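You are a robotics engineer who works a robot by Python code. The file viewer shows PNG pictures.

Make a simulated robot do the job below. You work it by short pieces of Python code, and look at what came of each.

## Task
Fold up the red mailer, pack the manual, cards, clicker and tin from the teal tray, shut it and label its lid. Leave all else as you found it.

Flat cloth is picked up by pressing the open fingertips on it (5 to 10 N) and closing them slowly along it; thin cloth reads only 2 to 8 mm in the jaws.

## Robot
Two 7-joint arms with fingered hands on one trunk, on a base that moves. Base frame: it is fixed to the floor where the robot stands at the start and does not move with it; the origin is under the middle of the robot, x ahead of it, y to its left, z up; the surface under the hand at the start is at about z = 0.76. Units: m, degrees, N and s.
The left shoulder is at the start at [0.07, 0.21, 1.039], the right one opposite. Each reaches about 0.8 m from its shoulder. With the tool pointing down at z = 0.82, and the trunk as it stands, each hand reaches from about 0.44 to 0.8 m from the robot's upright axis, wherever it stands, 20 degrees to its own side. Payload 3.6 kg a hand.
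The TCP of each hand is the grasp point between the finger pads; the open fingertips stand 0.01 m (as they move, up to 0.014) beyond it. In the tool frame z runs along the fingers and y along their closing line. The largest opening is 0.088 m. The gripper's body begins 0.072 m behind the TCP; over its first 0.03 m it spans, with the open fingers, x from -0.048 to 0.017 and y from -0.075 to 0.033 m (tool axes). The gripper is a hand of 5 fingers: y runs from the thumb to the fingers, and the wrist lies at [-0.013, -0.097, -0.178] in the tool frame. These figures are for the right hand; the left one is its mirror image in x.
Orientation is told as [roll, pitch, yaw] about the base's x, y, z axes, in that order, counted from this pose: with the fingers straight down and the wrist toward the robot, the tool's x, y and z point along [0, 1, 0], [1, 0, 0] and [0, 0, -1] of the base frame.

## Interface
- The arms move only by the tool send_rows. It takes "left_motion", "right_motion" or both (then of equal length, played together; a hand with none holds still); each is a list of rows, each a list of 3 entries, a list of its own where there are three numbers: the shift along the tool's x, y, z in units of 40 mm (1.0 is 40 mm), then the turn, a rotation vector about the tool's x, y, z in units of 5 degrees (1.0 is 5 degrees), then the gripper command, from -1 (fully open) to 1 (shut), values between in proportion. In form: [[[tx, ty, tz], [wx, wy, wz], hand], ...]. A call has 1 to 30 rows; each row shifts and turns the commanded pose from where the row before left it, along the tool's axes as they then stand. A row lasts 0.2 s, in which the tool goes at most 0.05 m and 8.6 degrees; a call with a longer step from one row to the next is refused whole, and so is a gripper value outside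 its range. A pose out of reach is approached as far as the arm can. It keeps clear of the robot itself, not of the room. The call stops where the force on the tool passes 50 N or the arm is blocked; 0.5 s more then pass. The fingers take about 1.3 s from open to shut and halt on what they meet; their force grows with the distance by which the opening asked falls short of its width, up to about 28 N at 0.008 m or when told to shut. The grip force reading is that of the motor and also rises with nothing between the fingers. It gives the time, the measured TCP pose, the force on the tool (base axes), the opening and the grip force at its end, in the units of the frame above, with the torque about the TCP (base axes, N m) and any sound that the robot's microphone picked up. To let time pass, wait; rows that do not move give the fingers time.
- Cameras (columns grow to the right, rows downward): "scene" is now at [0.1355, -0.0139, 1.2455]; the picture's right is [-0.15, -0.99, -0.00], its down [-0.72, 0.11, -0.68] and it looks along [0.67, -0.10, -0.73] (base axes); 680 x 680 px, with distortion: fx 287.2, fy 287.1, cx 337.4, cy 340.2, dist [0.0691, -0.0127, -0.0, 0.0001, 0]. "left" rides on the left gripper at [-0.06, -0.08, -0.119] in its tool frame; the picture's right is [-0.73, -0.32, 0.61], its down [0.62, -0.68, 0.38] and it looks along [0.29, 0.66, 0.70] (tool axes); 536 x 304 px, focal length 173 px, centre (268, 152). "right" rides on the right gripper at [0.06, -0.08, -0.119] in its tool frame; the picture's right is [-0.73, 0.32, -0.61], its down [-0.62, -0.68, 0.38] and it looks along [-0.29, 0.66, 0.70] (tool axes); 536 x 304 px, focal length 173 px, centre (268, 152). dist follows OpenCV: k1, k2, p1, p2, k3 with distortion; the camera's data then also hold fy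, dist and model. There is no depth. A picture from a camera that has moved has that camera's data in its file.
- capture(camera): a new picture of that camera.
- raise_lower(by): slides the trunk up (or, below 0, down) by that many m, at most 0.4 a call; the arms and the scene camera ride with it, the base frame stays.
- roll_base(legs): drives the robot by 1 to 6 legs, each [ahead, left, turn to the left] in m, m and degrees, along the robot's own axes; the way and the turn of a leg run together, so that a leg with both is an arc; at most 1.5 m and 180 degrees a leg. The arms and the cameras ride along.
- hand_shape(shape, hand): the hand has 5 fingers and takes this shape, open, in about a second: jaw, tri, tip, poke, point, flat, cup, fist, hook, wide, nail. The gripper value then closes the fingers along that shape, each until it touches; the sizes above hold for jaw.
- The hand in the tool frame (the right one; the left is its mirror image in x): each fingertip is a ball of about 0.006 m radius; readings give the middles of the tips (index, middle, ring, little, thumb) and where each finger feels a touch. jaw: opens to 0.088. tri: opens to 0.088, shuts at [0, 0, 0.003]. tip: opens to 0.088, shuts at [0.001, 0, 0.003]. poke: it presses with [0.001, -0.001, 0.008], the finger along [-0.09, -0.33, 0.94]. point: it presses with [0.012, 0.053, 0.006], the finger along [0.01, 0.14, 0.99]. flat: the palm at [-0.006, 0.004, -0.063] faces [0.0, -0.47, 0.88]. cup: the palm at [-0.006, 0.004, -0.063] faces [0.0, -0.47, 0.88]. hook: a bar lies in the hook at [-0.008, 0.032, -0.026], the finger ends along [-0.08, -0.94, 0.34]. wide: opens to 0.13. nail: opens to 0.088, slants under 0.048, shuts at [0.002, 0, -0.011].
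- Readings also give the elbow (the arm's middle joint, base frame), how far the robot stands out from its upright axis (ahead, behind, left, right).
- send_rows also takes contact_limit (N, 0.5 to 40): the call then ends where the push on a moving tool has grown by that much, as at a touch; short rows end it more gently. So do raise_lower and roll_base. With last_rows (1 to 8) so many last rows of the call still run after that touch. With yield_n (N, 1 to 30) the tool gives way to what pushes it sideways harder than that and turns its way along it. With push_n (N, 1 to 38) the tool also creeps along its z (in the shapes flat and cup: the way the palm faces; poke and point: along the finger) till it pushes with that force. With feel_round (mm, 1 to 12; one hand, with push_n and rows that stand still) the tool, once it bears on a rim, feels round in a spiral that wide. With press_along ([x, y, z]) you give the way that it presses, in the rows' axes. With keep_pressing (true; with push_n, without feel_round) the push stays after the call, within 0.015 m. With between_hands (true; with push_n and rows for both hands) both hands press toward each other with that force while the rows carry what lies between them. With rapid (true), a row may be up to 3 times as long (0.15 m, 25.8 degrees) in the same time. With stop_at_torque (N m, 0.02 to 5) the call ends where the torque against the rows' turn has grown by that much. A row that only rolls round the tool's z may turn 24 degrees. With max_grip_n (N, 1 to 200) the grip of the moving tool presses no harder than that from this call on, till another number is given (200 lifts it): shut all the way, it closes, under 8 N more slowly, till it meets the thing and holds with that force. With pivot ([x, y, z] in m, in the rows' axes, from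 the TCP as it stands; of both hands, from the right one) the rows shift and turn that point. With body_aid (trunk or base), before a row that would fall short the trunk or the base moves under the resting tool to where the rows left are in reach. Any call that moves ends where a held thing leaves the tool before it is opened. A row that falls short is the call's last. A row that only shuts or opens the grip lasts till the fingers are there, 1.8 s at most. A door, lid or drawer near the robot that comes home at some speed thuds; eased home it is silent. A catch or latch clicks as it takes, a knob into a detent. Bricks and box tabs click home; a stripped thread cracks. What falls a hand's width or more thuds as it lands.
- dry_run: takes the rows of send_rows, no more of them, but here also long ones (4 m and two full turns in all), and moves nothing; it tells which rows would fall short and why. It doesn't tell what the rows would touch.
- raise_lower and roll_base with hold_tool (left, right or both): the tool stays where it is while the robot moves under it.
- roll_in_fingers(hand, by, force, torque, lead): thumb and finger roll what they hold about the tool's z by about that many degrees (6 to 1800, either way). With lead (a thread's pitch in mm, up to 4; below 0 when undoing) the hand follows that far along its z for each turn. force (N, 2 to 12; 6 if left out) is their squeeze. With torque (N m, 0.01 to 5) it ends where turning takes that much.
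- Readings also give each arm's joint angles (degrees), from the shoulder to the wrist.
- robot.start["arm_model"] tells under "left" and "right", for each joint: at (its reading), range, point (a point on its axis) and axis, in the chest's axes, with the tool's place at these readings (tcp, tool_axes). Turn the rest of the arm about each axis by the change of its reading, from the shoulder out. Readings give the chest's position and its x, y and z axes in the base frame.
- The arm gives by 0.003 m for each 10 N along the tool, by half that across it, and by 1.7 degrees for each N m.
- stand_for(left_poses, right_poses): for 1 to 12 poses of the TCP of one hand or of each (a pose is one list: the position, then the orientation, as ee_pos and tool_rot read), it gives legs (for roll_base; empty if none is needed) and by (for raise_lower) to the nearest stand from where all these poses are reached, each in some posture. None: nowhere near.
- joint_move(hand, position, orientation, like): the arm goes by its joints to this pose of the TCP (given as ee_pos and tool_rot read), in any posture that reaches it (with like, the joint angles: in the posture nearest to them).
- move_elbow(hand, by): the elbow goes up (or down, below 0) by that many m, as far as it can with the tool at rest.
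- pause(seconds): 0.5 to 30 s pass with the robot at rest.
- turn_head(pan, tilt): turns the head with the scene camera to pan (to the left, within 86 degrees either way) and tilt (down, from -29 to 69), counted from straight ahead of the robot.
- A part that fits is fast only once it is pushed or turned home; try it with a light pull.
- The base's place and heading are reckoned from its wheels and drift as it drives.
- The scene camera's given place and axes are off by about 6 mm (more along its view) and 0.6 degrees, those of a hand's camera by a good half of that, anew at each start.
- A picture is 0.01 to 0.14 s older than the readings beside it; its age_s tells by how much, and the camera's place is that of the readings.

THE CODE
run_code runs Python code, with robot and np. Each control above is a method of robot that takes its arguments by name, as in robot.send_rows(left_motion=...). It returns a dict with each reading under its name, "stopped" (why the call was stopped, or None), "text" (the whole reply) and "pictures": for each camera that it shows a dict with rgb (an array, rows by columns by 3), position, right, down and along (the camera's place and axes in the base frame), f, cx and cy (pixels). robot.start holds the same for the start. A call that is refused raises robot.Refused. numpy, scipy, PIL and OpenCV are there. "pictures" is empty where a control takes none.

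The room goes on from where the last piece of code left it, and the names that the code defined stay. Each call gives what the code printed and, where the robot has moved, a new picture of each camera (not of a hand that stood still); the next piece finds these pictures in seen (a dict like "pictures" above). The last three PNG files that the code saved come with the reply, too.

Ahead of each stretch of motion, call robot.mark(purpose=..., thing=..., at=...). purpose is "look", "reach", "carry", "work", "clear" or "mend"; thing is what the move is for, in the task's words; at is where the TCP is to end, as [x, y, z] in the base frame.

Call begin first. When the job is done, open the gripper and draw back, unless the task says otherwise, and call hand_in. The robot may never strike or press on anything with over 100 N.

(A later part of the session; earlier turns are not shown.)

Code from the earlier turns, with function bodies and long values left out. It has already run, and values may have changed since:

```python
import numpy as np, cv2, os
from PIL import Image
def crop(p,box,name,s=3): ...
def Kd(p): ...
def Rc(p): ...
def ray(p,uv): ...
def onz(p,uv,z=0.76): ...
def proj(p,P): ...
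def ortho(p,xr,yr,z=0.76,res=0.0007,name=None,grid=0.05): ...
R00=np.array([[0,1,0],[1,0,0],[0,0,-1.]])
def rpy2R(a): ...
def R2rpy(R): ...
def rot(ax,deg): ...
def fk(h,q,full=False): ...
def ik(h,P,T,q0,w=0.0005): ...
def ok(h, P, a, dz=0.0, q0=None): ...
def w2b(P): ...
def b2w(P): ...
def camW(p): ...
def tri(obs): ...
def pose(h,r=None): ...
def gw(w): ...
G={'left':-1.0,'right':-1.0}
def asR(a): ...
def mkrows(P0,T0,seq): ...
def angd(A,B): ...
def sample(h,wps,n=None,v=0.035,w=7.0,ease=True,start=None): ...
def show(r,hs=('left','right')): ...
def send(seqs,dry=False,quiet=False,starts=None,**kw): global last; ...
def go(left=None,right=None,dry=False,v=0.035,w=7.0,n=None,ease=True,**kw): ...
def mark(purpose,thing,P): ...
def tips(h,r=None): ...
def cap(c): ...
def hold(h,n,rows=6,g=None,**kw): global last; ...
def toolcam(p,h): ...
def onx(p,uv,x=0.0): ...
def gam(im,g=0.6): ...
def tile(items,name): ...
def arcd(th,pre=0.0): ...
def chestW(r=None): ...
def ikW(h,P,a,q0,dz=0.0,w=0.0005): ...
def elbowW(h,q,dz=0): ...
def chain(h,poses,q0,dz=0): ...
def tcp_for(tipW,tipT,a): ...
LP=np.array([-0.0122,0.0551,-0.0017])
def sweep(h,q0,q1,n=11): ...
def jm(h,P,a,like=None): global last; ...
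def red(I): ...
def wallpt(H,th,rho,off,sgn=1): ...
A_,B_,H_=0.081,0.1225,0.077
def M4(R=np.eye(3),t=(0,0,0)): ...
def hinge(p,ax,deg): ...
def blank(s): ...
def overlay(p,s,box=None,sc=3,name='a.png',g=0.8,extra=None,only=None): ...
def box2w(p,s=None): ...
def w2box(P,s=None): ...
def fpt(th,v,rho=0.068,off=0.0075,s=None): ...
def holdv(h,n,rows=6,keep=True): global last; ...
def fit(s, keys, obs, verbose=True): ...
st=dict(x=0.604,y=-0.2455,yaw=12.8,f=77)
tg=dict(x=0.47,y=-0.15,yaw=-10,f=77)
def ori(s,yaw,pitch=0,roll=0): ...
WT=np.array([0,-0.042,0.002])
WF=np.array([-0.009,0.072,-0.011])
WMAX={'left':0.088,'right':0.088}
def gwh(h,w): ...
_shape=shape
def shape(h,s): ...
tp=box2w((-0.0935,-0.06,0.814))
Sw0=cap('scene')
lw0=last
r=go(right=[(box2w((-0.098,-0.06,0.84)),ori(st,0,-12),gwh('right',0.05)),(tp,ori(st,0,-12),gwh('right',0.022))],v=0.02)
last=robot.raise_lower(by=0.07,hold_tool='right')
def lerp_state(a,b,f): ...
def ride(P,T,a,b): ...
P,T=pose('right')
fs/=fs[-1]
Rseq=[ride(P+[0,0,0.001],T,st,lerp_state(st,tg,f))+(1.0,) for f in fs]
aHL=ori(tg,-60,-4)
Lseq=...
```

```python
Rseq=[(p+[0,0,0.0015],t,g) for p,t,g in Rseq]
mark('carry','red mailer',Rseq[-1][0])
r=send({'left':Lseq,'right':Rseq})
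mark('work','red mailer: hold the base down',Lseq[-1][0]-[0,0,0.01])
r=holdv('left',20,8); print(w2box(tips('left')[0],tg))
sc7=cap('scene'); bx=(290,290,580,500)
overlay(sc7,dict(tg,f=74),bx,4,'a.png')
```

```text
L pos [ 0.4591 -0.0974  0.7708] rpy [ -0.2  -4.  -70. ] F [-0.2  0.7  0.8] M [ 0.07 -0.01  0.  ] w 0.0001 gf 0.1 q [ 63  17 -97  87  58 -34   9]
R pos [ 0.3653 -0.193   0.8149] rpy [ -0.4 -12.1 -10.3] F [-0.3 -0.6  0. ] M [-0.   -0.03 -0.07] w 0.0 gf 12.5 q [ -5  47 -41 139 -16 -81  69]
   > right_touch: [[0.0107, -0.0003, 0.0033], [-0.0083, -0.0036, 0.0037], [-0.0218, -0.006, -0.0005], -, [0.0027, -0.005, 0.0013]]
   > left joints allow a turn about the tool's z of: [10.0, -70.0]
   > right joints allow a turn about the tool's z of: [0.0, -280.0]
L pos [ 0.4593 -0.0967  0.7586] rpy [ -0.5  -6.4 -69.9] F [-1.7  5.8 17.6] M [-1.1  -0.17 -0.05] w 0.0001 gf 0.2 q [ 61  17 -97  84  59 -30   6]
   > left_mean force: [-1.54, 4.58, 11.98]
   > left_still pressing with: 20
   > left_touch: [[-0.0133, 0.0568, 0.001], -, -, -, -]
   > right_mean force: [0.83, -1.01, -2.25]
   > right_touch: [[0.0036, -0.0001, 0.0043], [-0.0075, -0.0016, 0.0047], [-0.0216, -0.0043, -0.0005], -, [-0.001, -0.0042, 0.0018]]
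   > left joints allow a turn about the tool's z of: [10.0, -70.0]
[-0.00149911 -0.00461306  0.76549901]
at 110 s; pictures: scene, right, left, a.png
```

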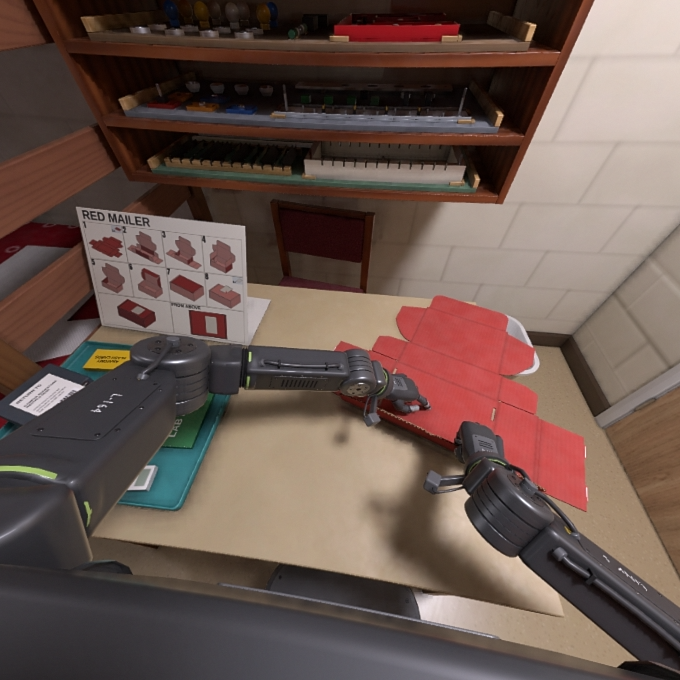

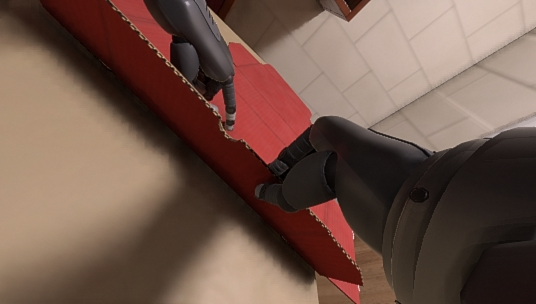

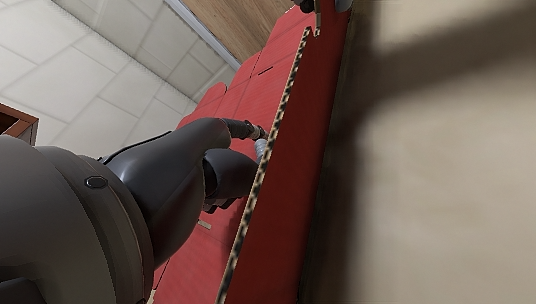

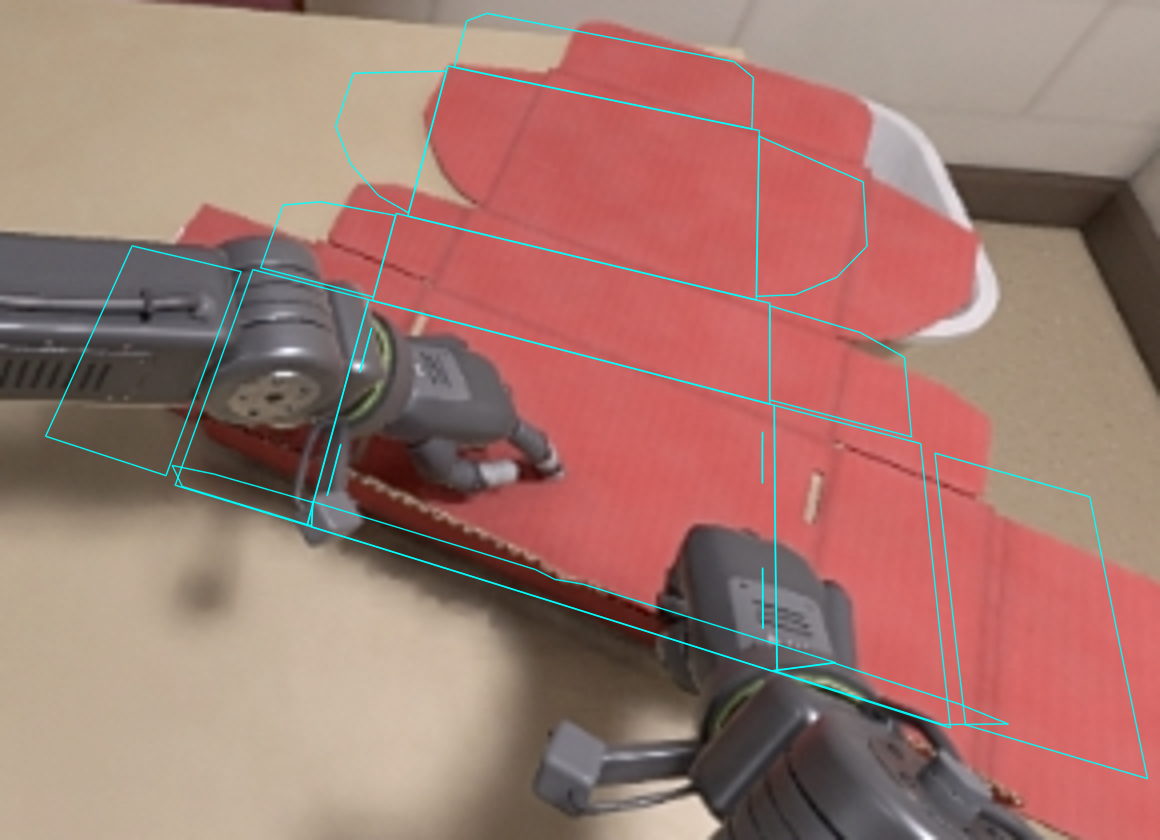

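```python
st=fit(dict(tg,f=77),['x','y','yaw','f'],[(sc7,bx,4,[('slotR2',1,819,472),('slotR2',0,809,522),('ebR',0,835,443),('ebR',1,983,497),('ebL',1,329,241),('iL',2,207,204),('lid',1,551,71),('lid',2,867,170),('efR',2,1022,800),('dL',4,450,66),('dR',4,980,235)])])
bx=(310,280,610,530)
overlay(sc7,st,bx,4,'a.png')
print(w2box(tips('left')[0]), w2box(pose('right')[0]))
for n in ('ebR','iR','sR'): print(n,np.round(blank(st)[n][1],3).tolist())
```

```text
{'x': 0.4701, 'y': -0.1722, 'yaw': -19.4675, 'f': 69.9572} res [ 0.  -0.3  0.2 -0.4 -0.6 -0.7 -0.3  0.5  0.   0.2  0.1  0.3 -0.2 -0.1
  0.8  0.4  0.3  0.1  0.7  0.2 -1.   0.4]
[-0.00821282  0.0161007   0.76549901] [-0.09277059 -0.05353371  0.8153    ]
ebR [[0.509, -0.313, 0.762], [0.484, -0.385, 0.762], [0.538, -0.404, 0.762], [0.556, -0.385, 0.762], [0.577, -0.337, 0.762]]
iR [[0.328, -0.342, 0.762], [0.305, -0.414, 0.762], [0.446, -0.464, 0.762], [0.474, -0.393, 0.762]]
sR [[0.353, -0.261, 0.762], [0.327, -0.334, 0.762], [0.48, -0.388, 0.762], [0.506, -0.315, 0.762]]
at 110 s; pictures: a.png
```

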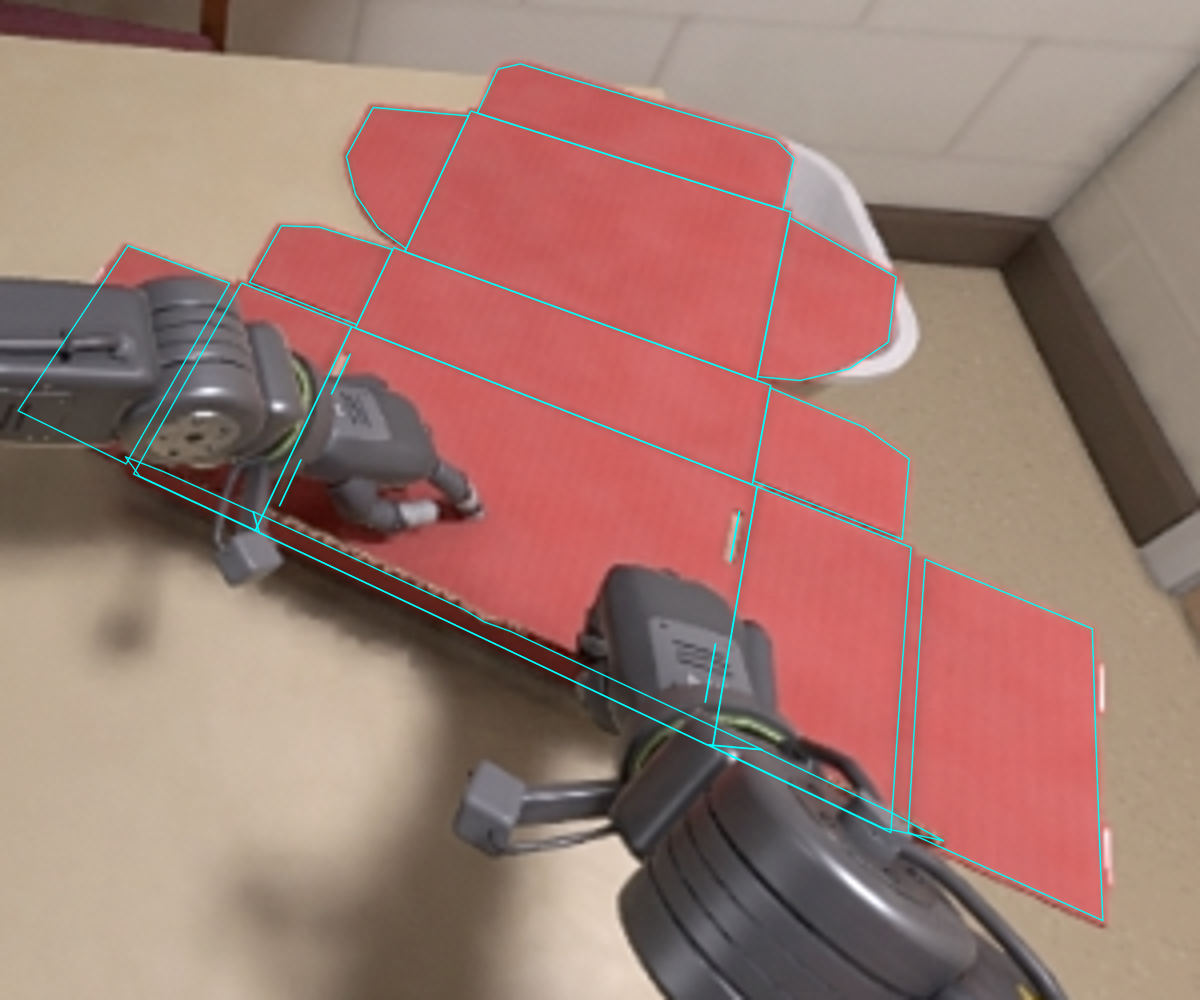

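```python
def tipsT(shp,w=None):
    if shp=='point': return np.array([[0.0122,0.0551,-0.0017],[-0.0088,-0.0069,-0.0458],[-0.0211,-0.0092,-0.0492],[-0.0311,-0.0083,-0.0511],[0.0161,0.0282,-0.0234]])
    y=w/2+0.006; dz=np.interp(w,[0,0.044,0.088,0.128],[0,0,-0.002,-0.0145])
    t=np.array([[0.005,y,0.003+dz],[-0.009,y,0.003+dz],[-0.023,y-max(0,w-0.088)*0.1,0.0005+dz*0.7],[-0.036,y+0.002-max(0,w-0.06)*0.2,-0.010+min(0,0.044-w)*0.16],[0,-y,0.0025+dz]])
    if shp=='tip': t[1:4]=[[-0.007,-0.003,-0.040],[-0.0206,-0.0057,-0.046],[-0.031,-0.0065,-0.051]]
    return t
def bez(a,b,L,nrm,n):
    d=np.linalg.norm(b-a); h=np.sqrt(max(L*L-d*d,0)*3/16)
    u=(b-a)/d; nrm=nrm-u*(nrm@u); nrm/=np.linalg.norm(nrm)
    t=np.linspace(0,1,n)[:,None]; return a+(b-a)*t+4*t*(1-t)*h*nrm
def spheres(h,shp,w=None,tp=None):
    tp=tipsT(shp,w) if tp is None else np.array(tp)*([1,1,1] if h=='right' else [-1,1,1]); S_=[];N=[]
    for i,x in enumerate((0.008,-0.008,-0.024,-0.039)):
        pts=bez(np.array([x,0.025-0.003*(i==3),-0.063-0.003*(i==3)]),tp[i],0.073 if i<3 else 0.064,np.array([0,1,0.6]) if tp[i][2]<-0.03 else np.array([0,1,-0.1]),9)
        for k,p in enumerate(pts): S_.append([*p,0.008-0.0023*k/8]); N.append('f%d_%d'%(i,k))
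    pts=bez(np.array([0.002,-0.026,-0.088]),tp[4],0.098,np.array([0,-1,0.3]),11)
    for k,p in enumerate(pts): S_.append([*p,np.interp(k,[0,3,6,10],[0.014,0.014,0.008,0.006])]); N.append('th_%d'%k)
    for x in (0.003,-0.015,-0.034):
        for f in np.linspace(0,1,5): S_.append([x,-0.035+0.054*f,-0.106+0.036*f,0.016-0.003*f]); N.append('palm')
    S_+=[[-0.013,-0.058,-0.127,0.036],[-0.013,-0.097,-0.178,0.055],[0.063,-0.086,-0.127,0.018],[0.04,-0.078,-0.128,0.01]]; N+=['flange','wrist','cam','mount']
    S_=np.array(S_)
    if h=='left': S_[:,0]*=-1
    return S_,N
def place(S_,P,T): return np.c_[P+S_[:,:3]@asR(T).T,S_[:,3]]
def dpoly(X,poly):
    n=np.cross(poly[1]-poly[0],poly[-1]-poly[0]); n/=np.linalg.norm(n)
    e1=(poly[1]-poly[0]); e1/=np.linalg.norm(e1); e2=np.cross(n,e1)
    q=np.c_[(X-poly[0])@e1,(X-poly[0])@e2]; pz=(X-poly[0])@n; V=np.c_[(poly-poly[0])@e1,(poly-poly[0])@e2]
    dm=np.full(len(X),9.); ins=np.zeros(len(X),bool)
    for i in range(len(V)):
        a,b=V[i],V[(i+1)%len(V)]; t=np.clip((q-a)@(b-a)/((b-a)@(b-a)),0,1)
        dm=np.minimum(dm,np.linalg.norm(q-a-t[:,None]*(b-a),axis=1))
        ins^=((a[1]>q[:,1])!=(b[1]>q[:,1]))&(q[:,0]<(b[0]-a[0])*(q[:,1]-a[1])/(b[1]-a[1]+1e-12)+a[0])
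    return np.hypot(np.where(ins,0,dm),pz)
TABLE=np.array([[0.152,-0.326,0.758],[0.845,-0.316,0.758],[0.845,0.75,0.758],[0.152,0.75,0.758]])
BOARD=np.array([[0.578,0.313,0.762],[0.74,0.313,1.02],[0.74,0.73,1.02],[0.578,0.73,0.762]])
def clear(h,shp,w,P,T,s,other=None,thr=0.008,skip=()):
    S_,N=spheres(h,shp,w); X=place(S_,P,T); out=[]
    items=[(n,B[1]) for n,B in blank(s).items() if not n.startswith('slot')]+[('table',TABLE),('board',BOARD)]
    for n,poly in items:
        if n in skip: continue
        d=dpoly(X[:,:3],poly)-X[:,3]-0.0013; i=d.argmin()
        if d[i]<thr: out.append('%s:%s %.0f'%(n,N[i],d[i]*1000))
    if other is not None:
        Y,M=other; D=np.linalg.norm(X[:,None,:3]-Y[None,:,:3],axis=2)-X[:,None,3]-Y[None,:,3]; i,j=np.unravel_index(D.argmin(),D.shape)
        if D[i,j]<0.025: out.append('HAND %s-%s %.0f'%(N[i],M[j],D[i,j]*1000))
    return out
def now(h):
    S_,N=spheres(h,None,tp=last[h+'_fingertips']); return place(S_,*pose(h)),N
def drawsph(im,p,X,box,sc):
    uv=(proj(p,X[:,:3])+0.5-box[:2])*sc; d=np.linalg.norm(X[:,:3]-p['position'],axis=1)
    for q,r_,dd in zip(uv,X[:,3],d):
        if np.abs(q).max()<5000: cv2.circle(im,tuple(np.round(q).astype(int)),int(r_/dd*p['f']*sc*1.1),(0,255,0),1)
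    return im
im=overlay(sc7,None,bx,4,None)
for h in('left','right'): drawsph(im,sc7,now(h)[0],bx,4)
Image.fromarray(im).save('a.png')
b2=(480,280,680,420); im=overlay(Sw0,None,b2,5,None)
drawsph(im,Sw0,place(spheres('right','wide',0.128)[0],*pose('right',lw0)),b2,5); Image.fromarray(im).save('b.png')
Rn=cap('right'); b3=(120,0,400,230); im=overlay(Rn,None,b3,4,None); drawsph(im,Rn,now('left')[0],b3,4); Image.fromarray(im).save('c.png')
```

```text
at 110 s; pictures: a.png, b.png, c.png
```

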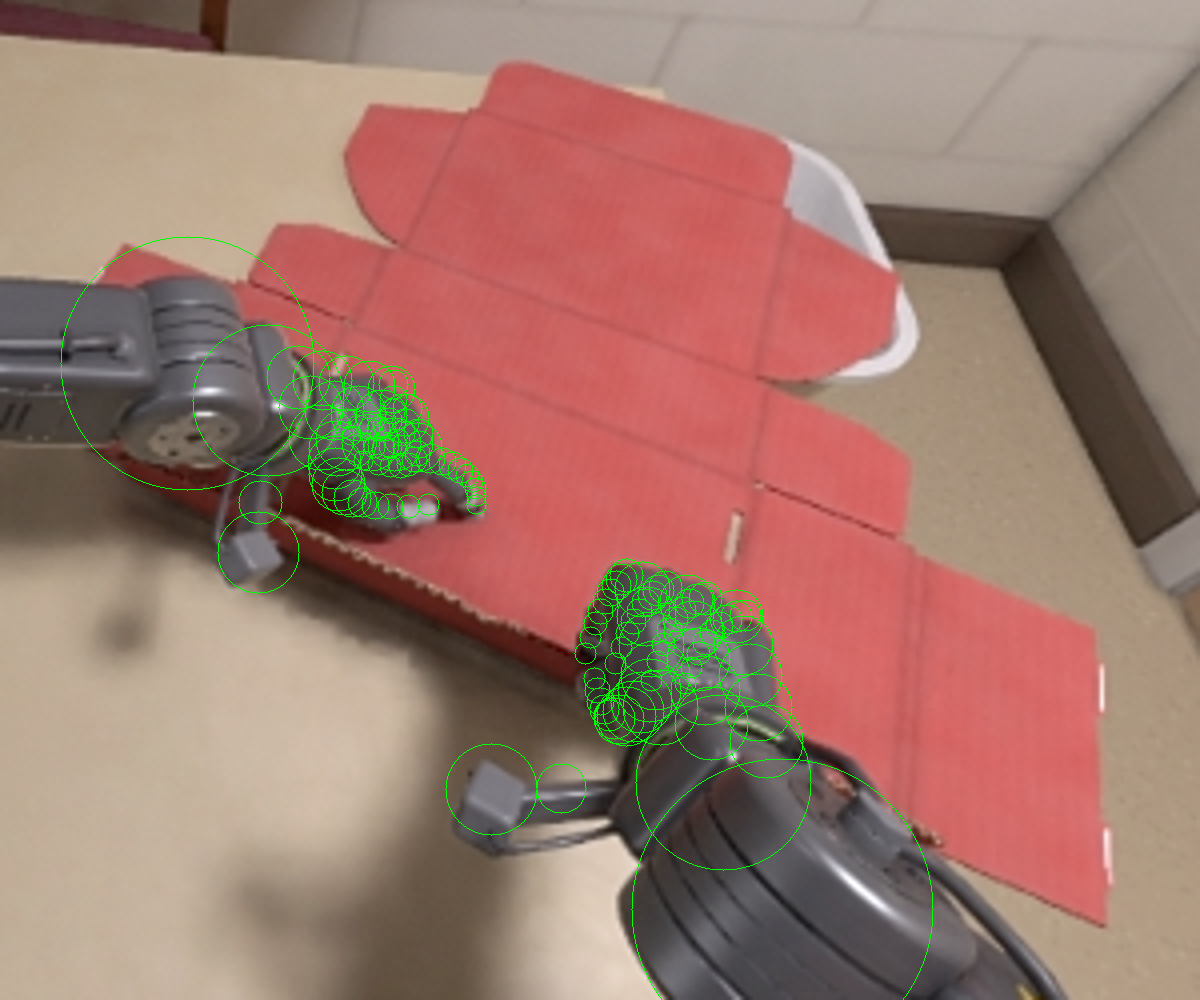

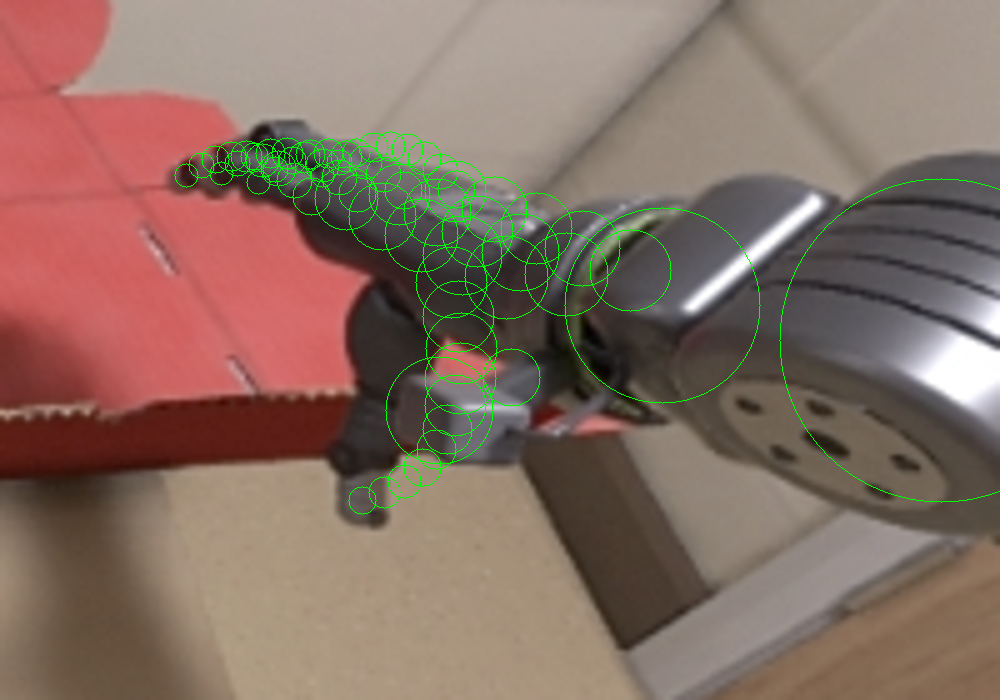

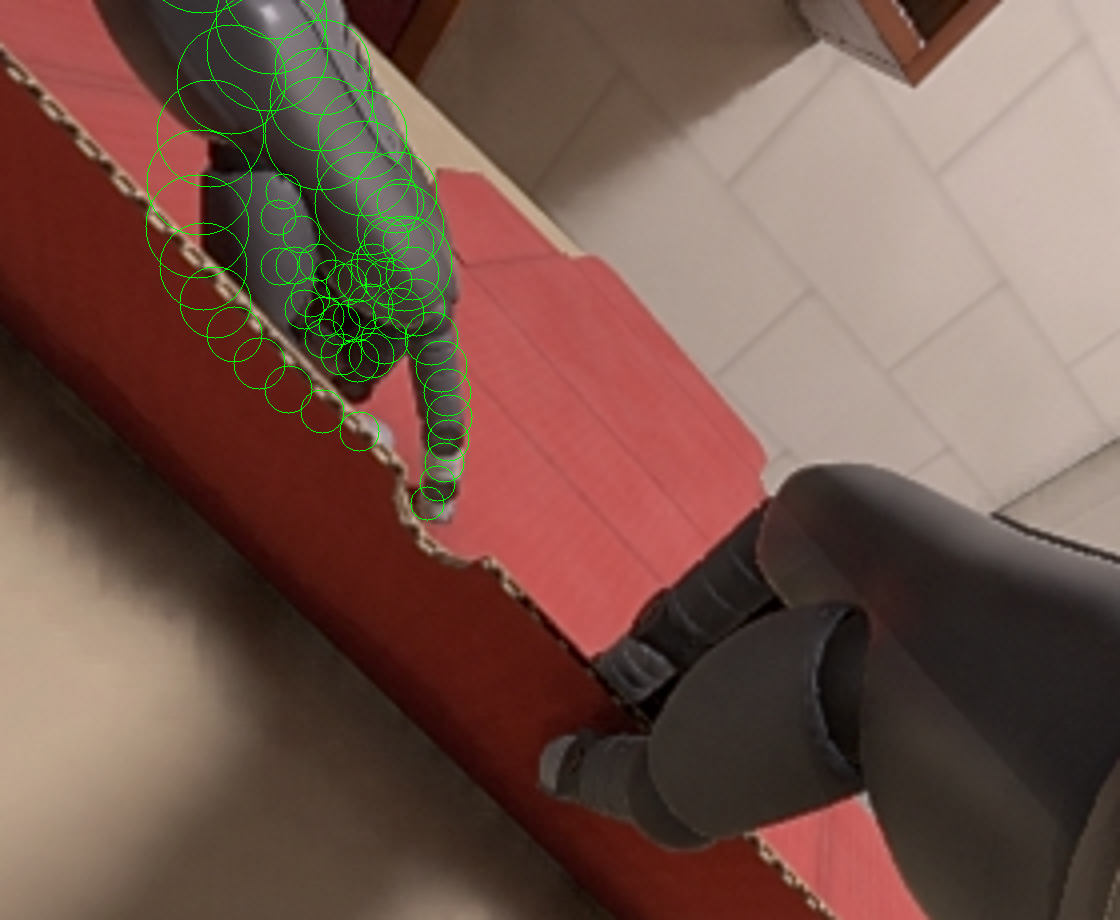

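```python
def spheres(h,shp,w=None,tp=None):
    tp=tipsT(shp,w) if tp is None else np.array(tp)*([1,1,1] if h=='right' else [-1,1,1]); S_=[];N=[]
    for i,x in enumerate((0.008,-0.008,-0.024,-0.039)):
        pts=bez(np.array([x,0.025-0.003*(i==3),-0.060-0.003*(i==3)]),tp[i],0.070 if i<3 else 0.062,np.array([0,1,0.9]) if tp[i][2]<-0.03 else np.array([0,1,-0.1]),9)
        for k,p in enumerate(pts): S_.append([*p,0.008-0.0023*k/8]); N.append('f%d_%d'%(i,k))
    pts=bez(np.array([0.002,-0.021,-0.069]),tp[4],0.079,np.array([0,-1,0.4]),11)
    for k,p in enumerate(pts): S_.append([*p,np.interp(k,[0,2,5,10],[0.013,0.014,0.008,0.006])]); N.append('th_%d'%k)
    for x in (0.002,-0.015,-0.033):
        for f in np.linspace(0,1,5): S_.append([x,-0.035+0.052*f,-0.104+0.037*f,0.017-0.002*f]); N.append('palm')
    S_+=[[-0.013,-0.056,-0.124,0.036],[-0.013,-0.097,-0.178,0.052],[0.063,-0.086,-0.127,0.018],[0.04,-0.078,-0.128,0.01]]; N+=['flange','wrist','cam','mount']
    S_=np.array(S_)
    if h=='left': S_[:,0]*=-1
    return S_,N
def pt(s,panel,x,y,z=0.0): return (blank(s)[panel][0]@[x,y,z,1])[:3]
def TH(w,h='right'): return tipsT('jaw',w)[4]
def FI(w,h='right'): return tipsT('jaw',w)[1]*([1,1,1] if h=='right' else [-1,1,1])
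def report(h,shp,plan,oth=None,thr=0.006,skip=()):
    for P,T,w,s in plan: print(np.round(w2box(P,s),3),np.round(R2rpy(asR(T))),round(w,3),clear(h,shp,w,P,T,s,oth,thr,skip))
def toseq(h,plan): return [(P,T,gwh(h,w)) for P,T,w,s in plan]
st['f']=77
P,T=pose('right')
plan=[(P,T,0.022,st),(P,T,0.04,st)]
for v,ps,pi,w in ((-0.075,10,-14,0.05),(-0.105,12,-18,0.055),(-0.135,14,-23,0.055),(-0.162,17,-27,0.055)):
    a=ori(st,ps,pi); plan.append((tcp_for(pt(st,'f',-A_-0.053,v,-0.018),TH(w),a),a,w,st))
for e in (-6,8,22,36,50,64,78,92,105,117,126,131):
    s=dict(st,efR=max(e,0),f=77+14*np.cos(np.radians(e))*np.clip(e/30,0,1)); a=ori(st,np.interp(e,[-6,131],[20,78]),-32); w=0.055
    plan.append((tcp_for(pt(dict(s,efR=e),'efR',-A_-0.050,-0.120-0.058,-0.0075),TH(w),a),a,w,s))
report('right','jaw',plan,now('left'))
send({'right':toseq('right',plan)},dry=True)
```

```text
[-0.093 -0.054  0.815] [ -1. -12. -10.] 0.022 []
[-0.093 -0.054  0.815] [ -1. -12. -10.] 0.04 []
[-0.081 -0.07   0.819] [  0. -14.  -9.] 0.05 []
[-0.08  -0.099  0.821] [ -0. -18.  -7.] 0.055 []
[-0.081 -0.128  0.824] [ -0. -23.  -5.] 0.055 []
[-0.083 -0.154  0.826] [ -0. -27.  -2.] 0.055 []
[-0.08  -0.168  0.827] [  0. -32.   1.] 0.055 []
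[-0.064 -0.167  0.83 ] [  0. -32.   6.] 0.055 ['efR:th_10 0']
[-0.046 -0.162  0.832] [  0. -32.  12.] 0.055 ['efR:th_10 0']
[-0.033 -0.155  0.832] [  0. -32.  18.] 0.055 ['efR:th_10 0']
[-0.025 -0.144  0.834] [ -0. -32.  24.] 0.055 ['efR:th_10 0']
[-0.021 -0.131  0.836] [ -0. -32.  30.] 0.055 ['efR:th_10 0']
[-0.02  -0.117  0.84 ] [ -0. -32.  36.] 0.055 ['efR:th_10 0']
[-0.023 -0.101  0.843] [  0. -32.  42.] 0.055 ['efR:th_10 0']
[-0.029 -0.087  0.845] [  0. -32.  48.] 0.055 ['efR:th_10 0']
[-0.037 -0.074  0.846] [  0. -32.  53.] 0.055 ['efR:th_10 0']
[-0.045 -0.065  0.846] [ -0. -32.  56.] 0.055 ['efR:th_10 0']
[-0.049 -0.061  0.846] [  0. -32.  59.] 0.055 ['efR:th_10 0']
every row is in reach
right fingertips at the last pose, as now bent (base frame): [[0.464, -0.417, 0.844], [0.476, -0.422, 0.844], [0.486, -0.432, 0.845], [0.497, -0.442, 0.854], [0.463, -0.428, 0.839]]
at 110 s; pictures: scene
```

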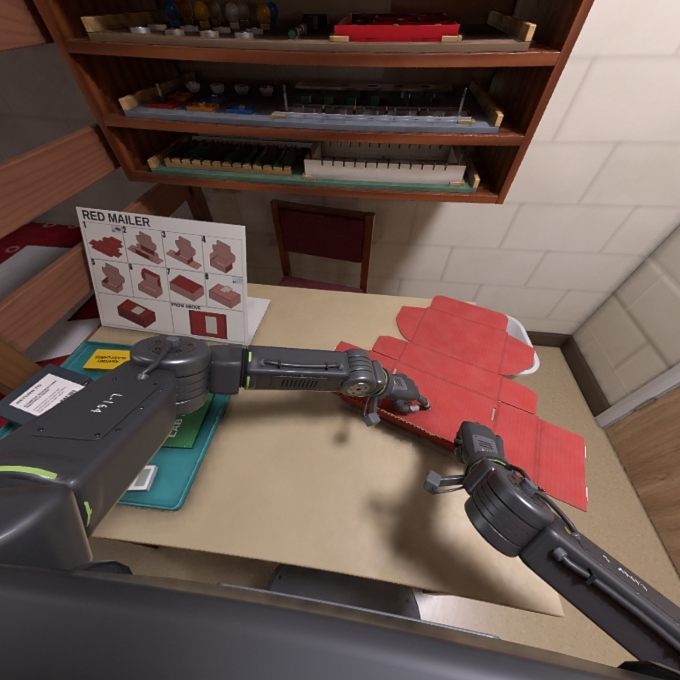

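```python
mark('work','red mailer front right ear',plan[-1][0])
sq=toseq('right',plan[1:]); sq+= [sq[-1]]*2
r=send({'right':sq}); print(r['right_fingertips'])
sc7=cap('scene'); Rn=cap('right')
overlay(sc7,plan[-1][3],bx,4,'a.png')
overlay(Rn,plan[-1][3],None,2,'b.png',only=['f','efL','efR','base','sR'])
```

```text
R pos [ 0.4044 -0.214   0.8449] rpy [  0.  -32.1  58.5] F [-0.4  0.7  0.2] M [0.   0.01 0.02] w 0.0542 gf 0.0 q [  4  75 -40 114 -26  21  77]
   > left_mean force: [1.87, -2.03, 21.19]
   > left_still pressing with: 20
   > left_touch: [[-0.0147, 0.0553, 0.0044], -, -, -, -]
   > right_mean force: [0.25, -0.65, -0.28]
   > right_touch: [-, -, -, -, [0.0056, -0.0311, 0.0058]]
   > right joints allow a turn about the tool's z of: [110.0, -250.0]
[[0.0049, 0.0334, 0.0037], [-0.009, 0.0342, 0.0047], [-0.0236, 0.0339, 0.0002], [-0.0353, 0.0333, -0.0099], [0.0004, -0.0343, 0.0031]]
at 116 s; pictures: scene, right, left, a.png, b.png
```

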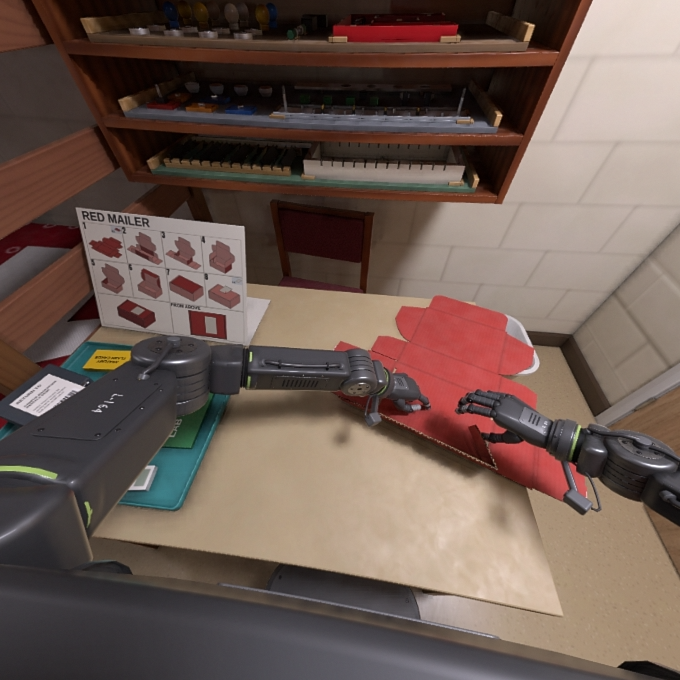

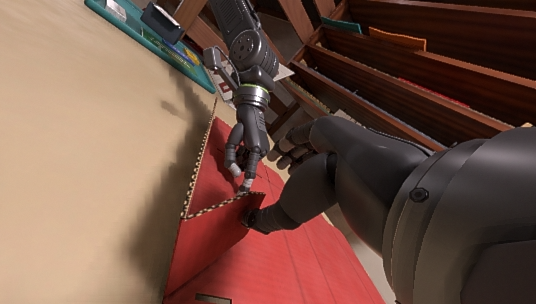

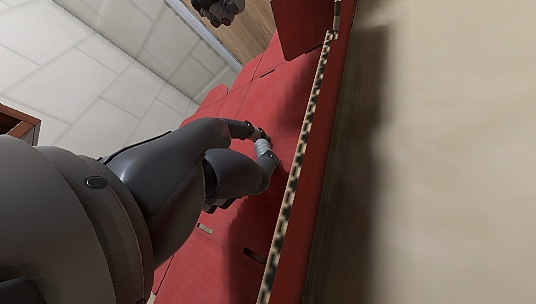

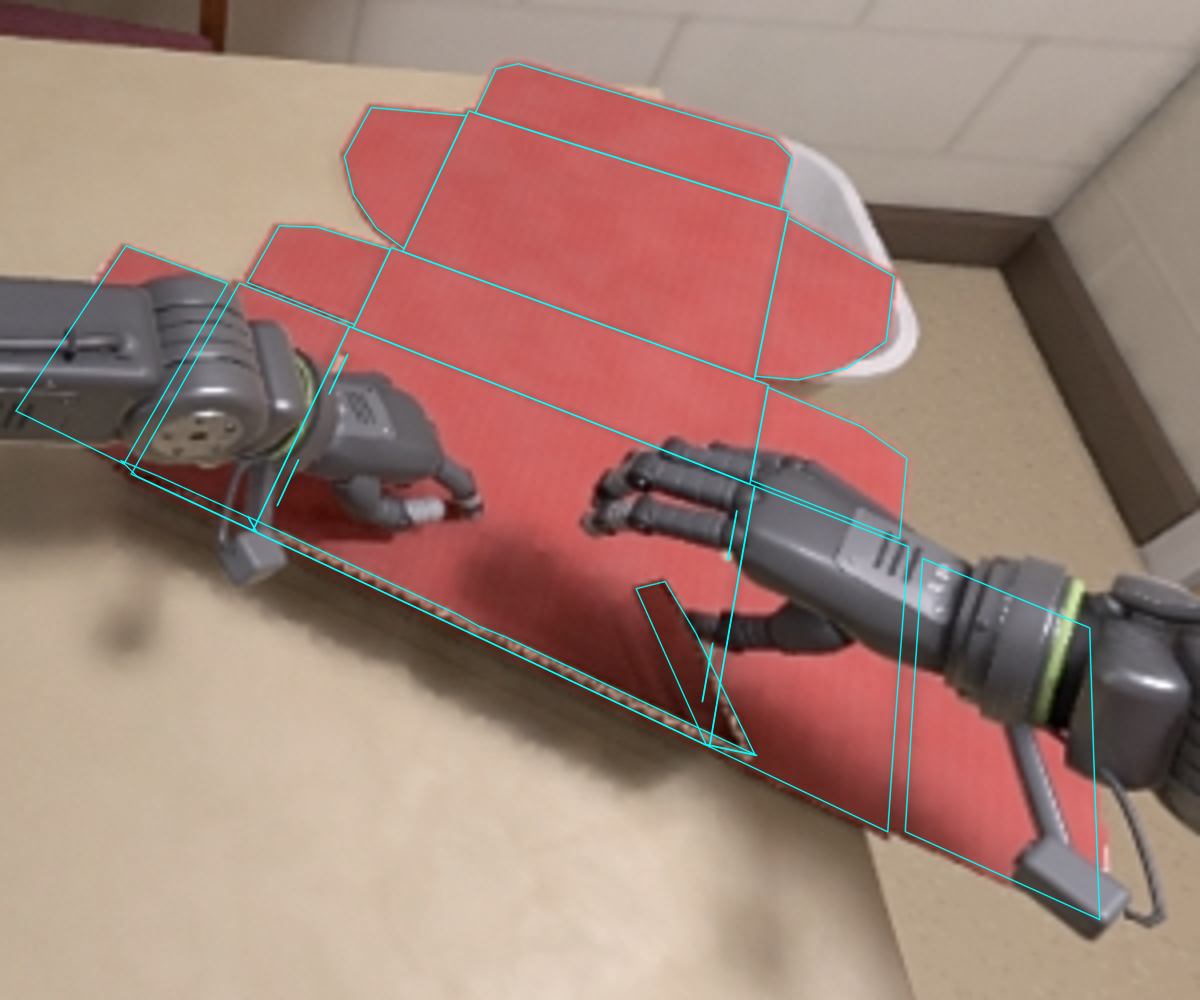

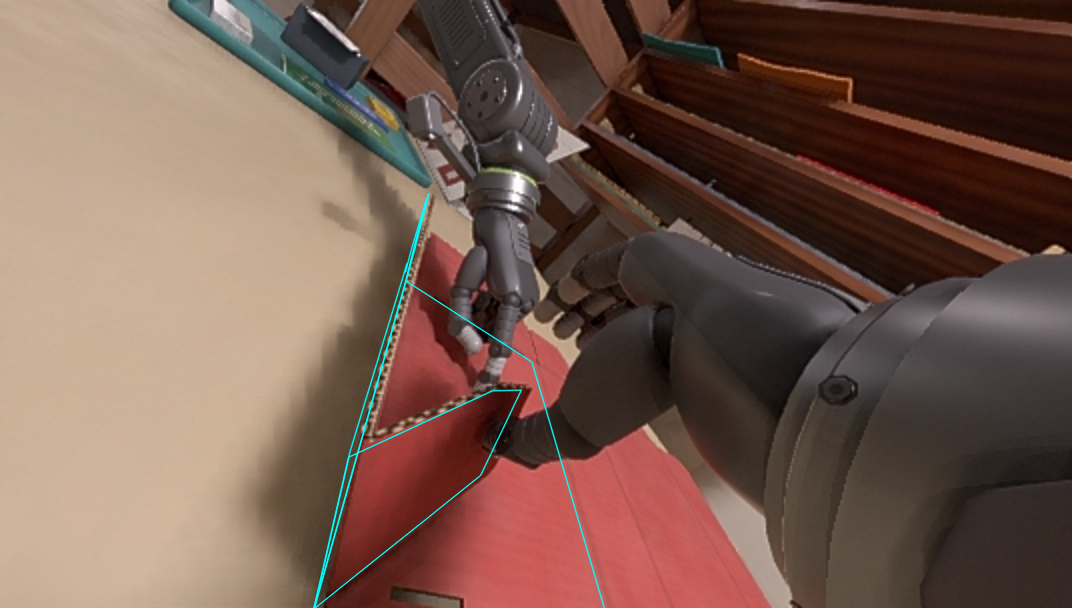

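```python
w=0.055
plan=[]
for e,ps in ((118,78),(100,79),(80,80),(60,80)):
    s=dict(st,efR=max(e,73),f=77+14*np.cos(np.radians(e))*(e>90)); a=ori(st,ps,-32)
    plan.append((tcp_for(pt(dict(s,efR=e),'efR',-A_-0.053,-0.120-0.060,-0.0075),TH(w),a),a,w,s))
st.update(efR=73,f=77)
a=ori(st,78,-35)
for p in ((-0.022,-0.190,0.826),(0.012,-0.208,0.826),(0.052,-0.218,0.818),(0.092,-0.222,0.803),(0.122,-0.222,0.780),(0.130,-0.217,0.757),(0.131,-0.207,0.744),(0.131,-0.192,0.742)):
    plan.append((tcp_for(box2w(p),TH(w),a),a,w,dict(st)))
n1=len(plan)
for e in (-6,5,17,30,43,56,69,82,95,107,117,125,130):
    s=dict(st,ebR=max(e,0)); a=ori(st,np.interp(e,[0,90],[78,84]),np.interp(e,[0,60,130],[-35,-33,-25]))
    plan.append((tcp_for(pt(dict(s,ebR=e),'ebR',A_+0.050,-0.120-0.061,-0.0085),TH(w),a),a,w,s))
report('right','jaw',plan,now('left'))
send({'right':toseq('right',plan)},dry=True)
```

```text
[-0.04  -0.072  0.85 ] [  0. -32.  59.] 0.055 ['efR:th_10 0']
[-0.032 -0.09   0.848] [  0. -32.  60.] 0.055 ['efR:th_10 0']
[-0.032 -0.111  0.846] [  0. -32.  61.] 0.055 ['efR:th_10 0']
[-0.041 -0.13   0.843] [  0. -32.  61.] 0.055 []
[-0.017 -0.164  0.847] [  0. -35.  59.] 0.055 []
[ 0.017 -0.182  0.847] [  0. -35.  59.] 0.055 []
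[ 0.057 -0.192  0.839] [  0. -35.  59.] 0.055 []
[ 0.097 -0.196  0.824] [  0. -35.  59.] 0.055 []
[ 0.127 -0.196  0.801] [  0. -35.  59.] 0.055 []
[ 0.135 -0.191  0.778] [  0. -35.  59.] 0.055 []
[ 0.136 -0.181  0.765] [  0. -35.  59.] 0.055 []
[ 0.136 -0.166  0.763] [  0. -35.  59.] 0.055 []
[ 0.136 -0.154  0.768] [  0. -35.  59.] 0.055 ['ebR:th_7 -6']
[ 0.136 -0.156  0.779] [  0. -35.  59.] 0.055 ['ebR:th_8 -8']
[ 0.136 -0.155  0.792] [ -0. -34.  60.] 0.055 ['ebR:th_8 -4']
[ 0.136 -0.151  0.805] [  0. -34.  61.] 0.055 ['ebR:th_8 -1']
[ 0.135 -0.144  0.817] [ -0. -34.  61.] 0.055 ['ebR:th_10 1']
[ 0.135 -0.134  0.827] [ -0. -33.  62.] 0.055 ['ebR:th_10 1']
[ 0.135 -0.123  0.835] [  0. -32.  63.] 0.055 ['ebR:th_10 1']
[ 0.134 -0.109  0.839] [  0. -30.  64.] 0.055 ['ebR:th_10 1']
[ 0.134 -0.095  0.841] [  0. -29.  65.] 0.055 ['ebR:th_10 1']
[ 0.134 -0.082  0.84 ] [  0. -28.  65.] 0.055 ['ebR:th_10 1']
[ 0.134 -0.071  0.836] [  0. -26.  65.] 0.055 ['ebR:th_10 1']
[ 0.134 -0.063  0.833] [  0. -26.  65.] 0.055 ['ebR:th_10 1']
[ 0.134 -0.058  0.83 ] [ -0. -25.  65.] 0.055 ['ebR:th_10 1']
every row is in reach
right fingertips at the last pose, as now bent (base frame): [[0.65, -0.425, 0.841], [0.663, -0.428, 0.84], [0.676, -0.434, 0.844], [0.687, -0.443, 0.853], [0.635, -0.484, 0.813]]
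at 116 s; pictures: scene
```

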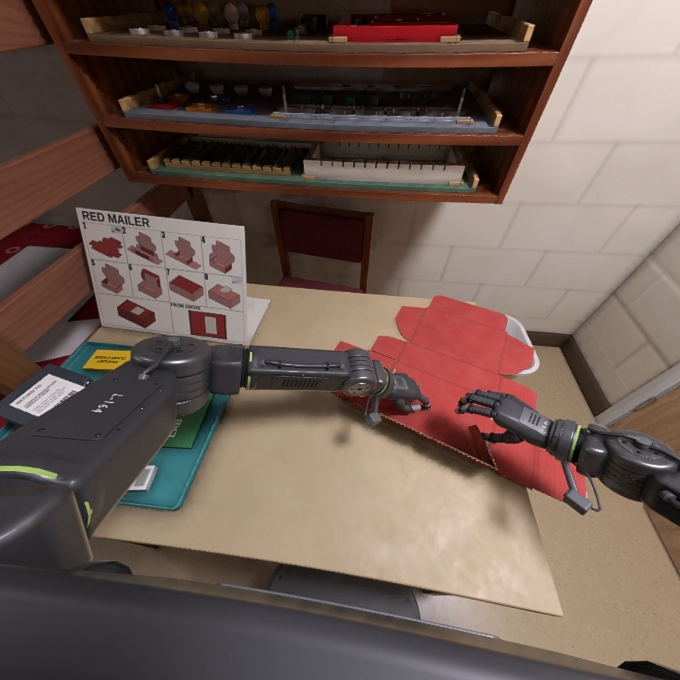

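```python
mark('reach','red mailer back right ear',plan[n1-1][0])
r=send({'right':toseq('right',plan[:n1])})
Ra=cap('right'); Sa=cap('scene')
if not r['stopped'] and np.linalg.norm(r['right_force'])<2.0:
    mark('work','red mailer back right ear',plan[-1][0])
    sq=toseq('right',plan[n1:]); sq+=[sq[-1]]
    r=send({'right':sq})
sc7=cap('scene'); Rn=cap('right')
overlay(Sa,st,bx,4,'c.png')
overlay(sc7,plan[-1][3],bx,4,'a.png')
overlay(Rn,plan[-1][3],None,2,'b.png',only=['f','efR','ebR','base','sR','b'])
```

```text
R pos [ 0.543  -0.374   0.7628] rpy [  0.3 -35.1  58.8] F [-0.  -0.2 -0.5] M [0.04 0.01 0.02] w 0.0535 gf 0.0 q [ 48  41 -77  17  -7  79  58]
   > left_still pressing with: 20
   > left_touch: [[-0.0128, 0.0545, 0.0041], -, -, -, -]
   > right joints allow a turn about the tool's z of: [210.0, 0.0]
R pos [ 0.5777 -0.271   0.8294] rpy [ -0.1 -24.9  64.3] F [-0.9 -0.4  0.1] M [ 0.02 -0.01  0.  ] w 0.0555 gf 0.0 q [ 61  53 -86  62 -23  48  81]
   > left_still pressing with: 20
   > left_touch: [[-0.0142, 0.0548, 0.0043], -, -, -, -]
   > right_touch: [-, -, -, -, [0.0, -0.0318, 0.0082]]
   > right joints allow a turn about the tool's z of: [220.0, -30.0]
at 123 s; pictures: scene, right, c.png, a.png, b.png
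```

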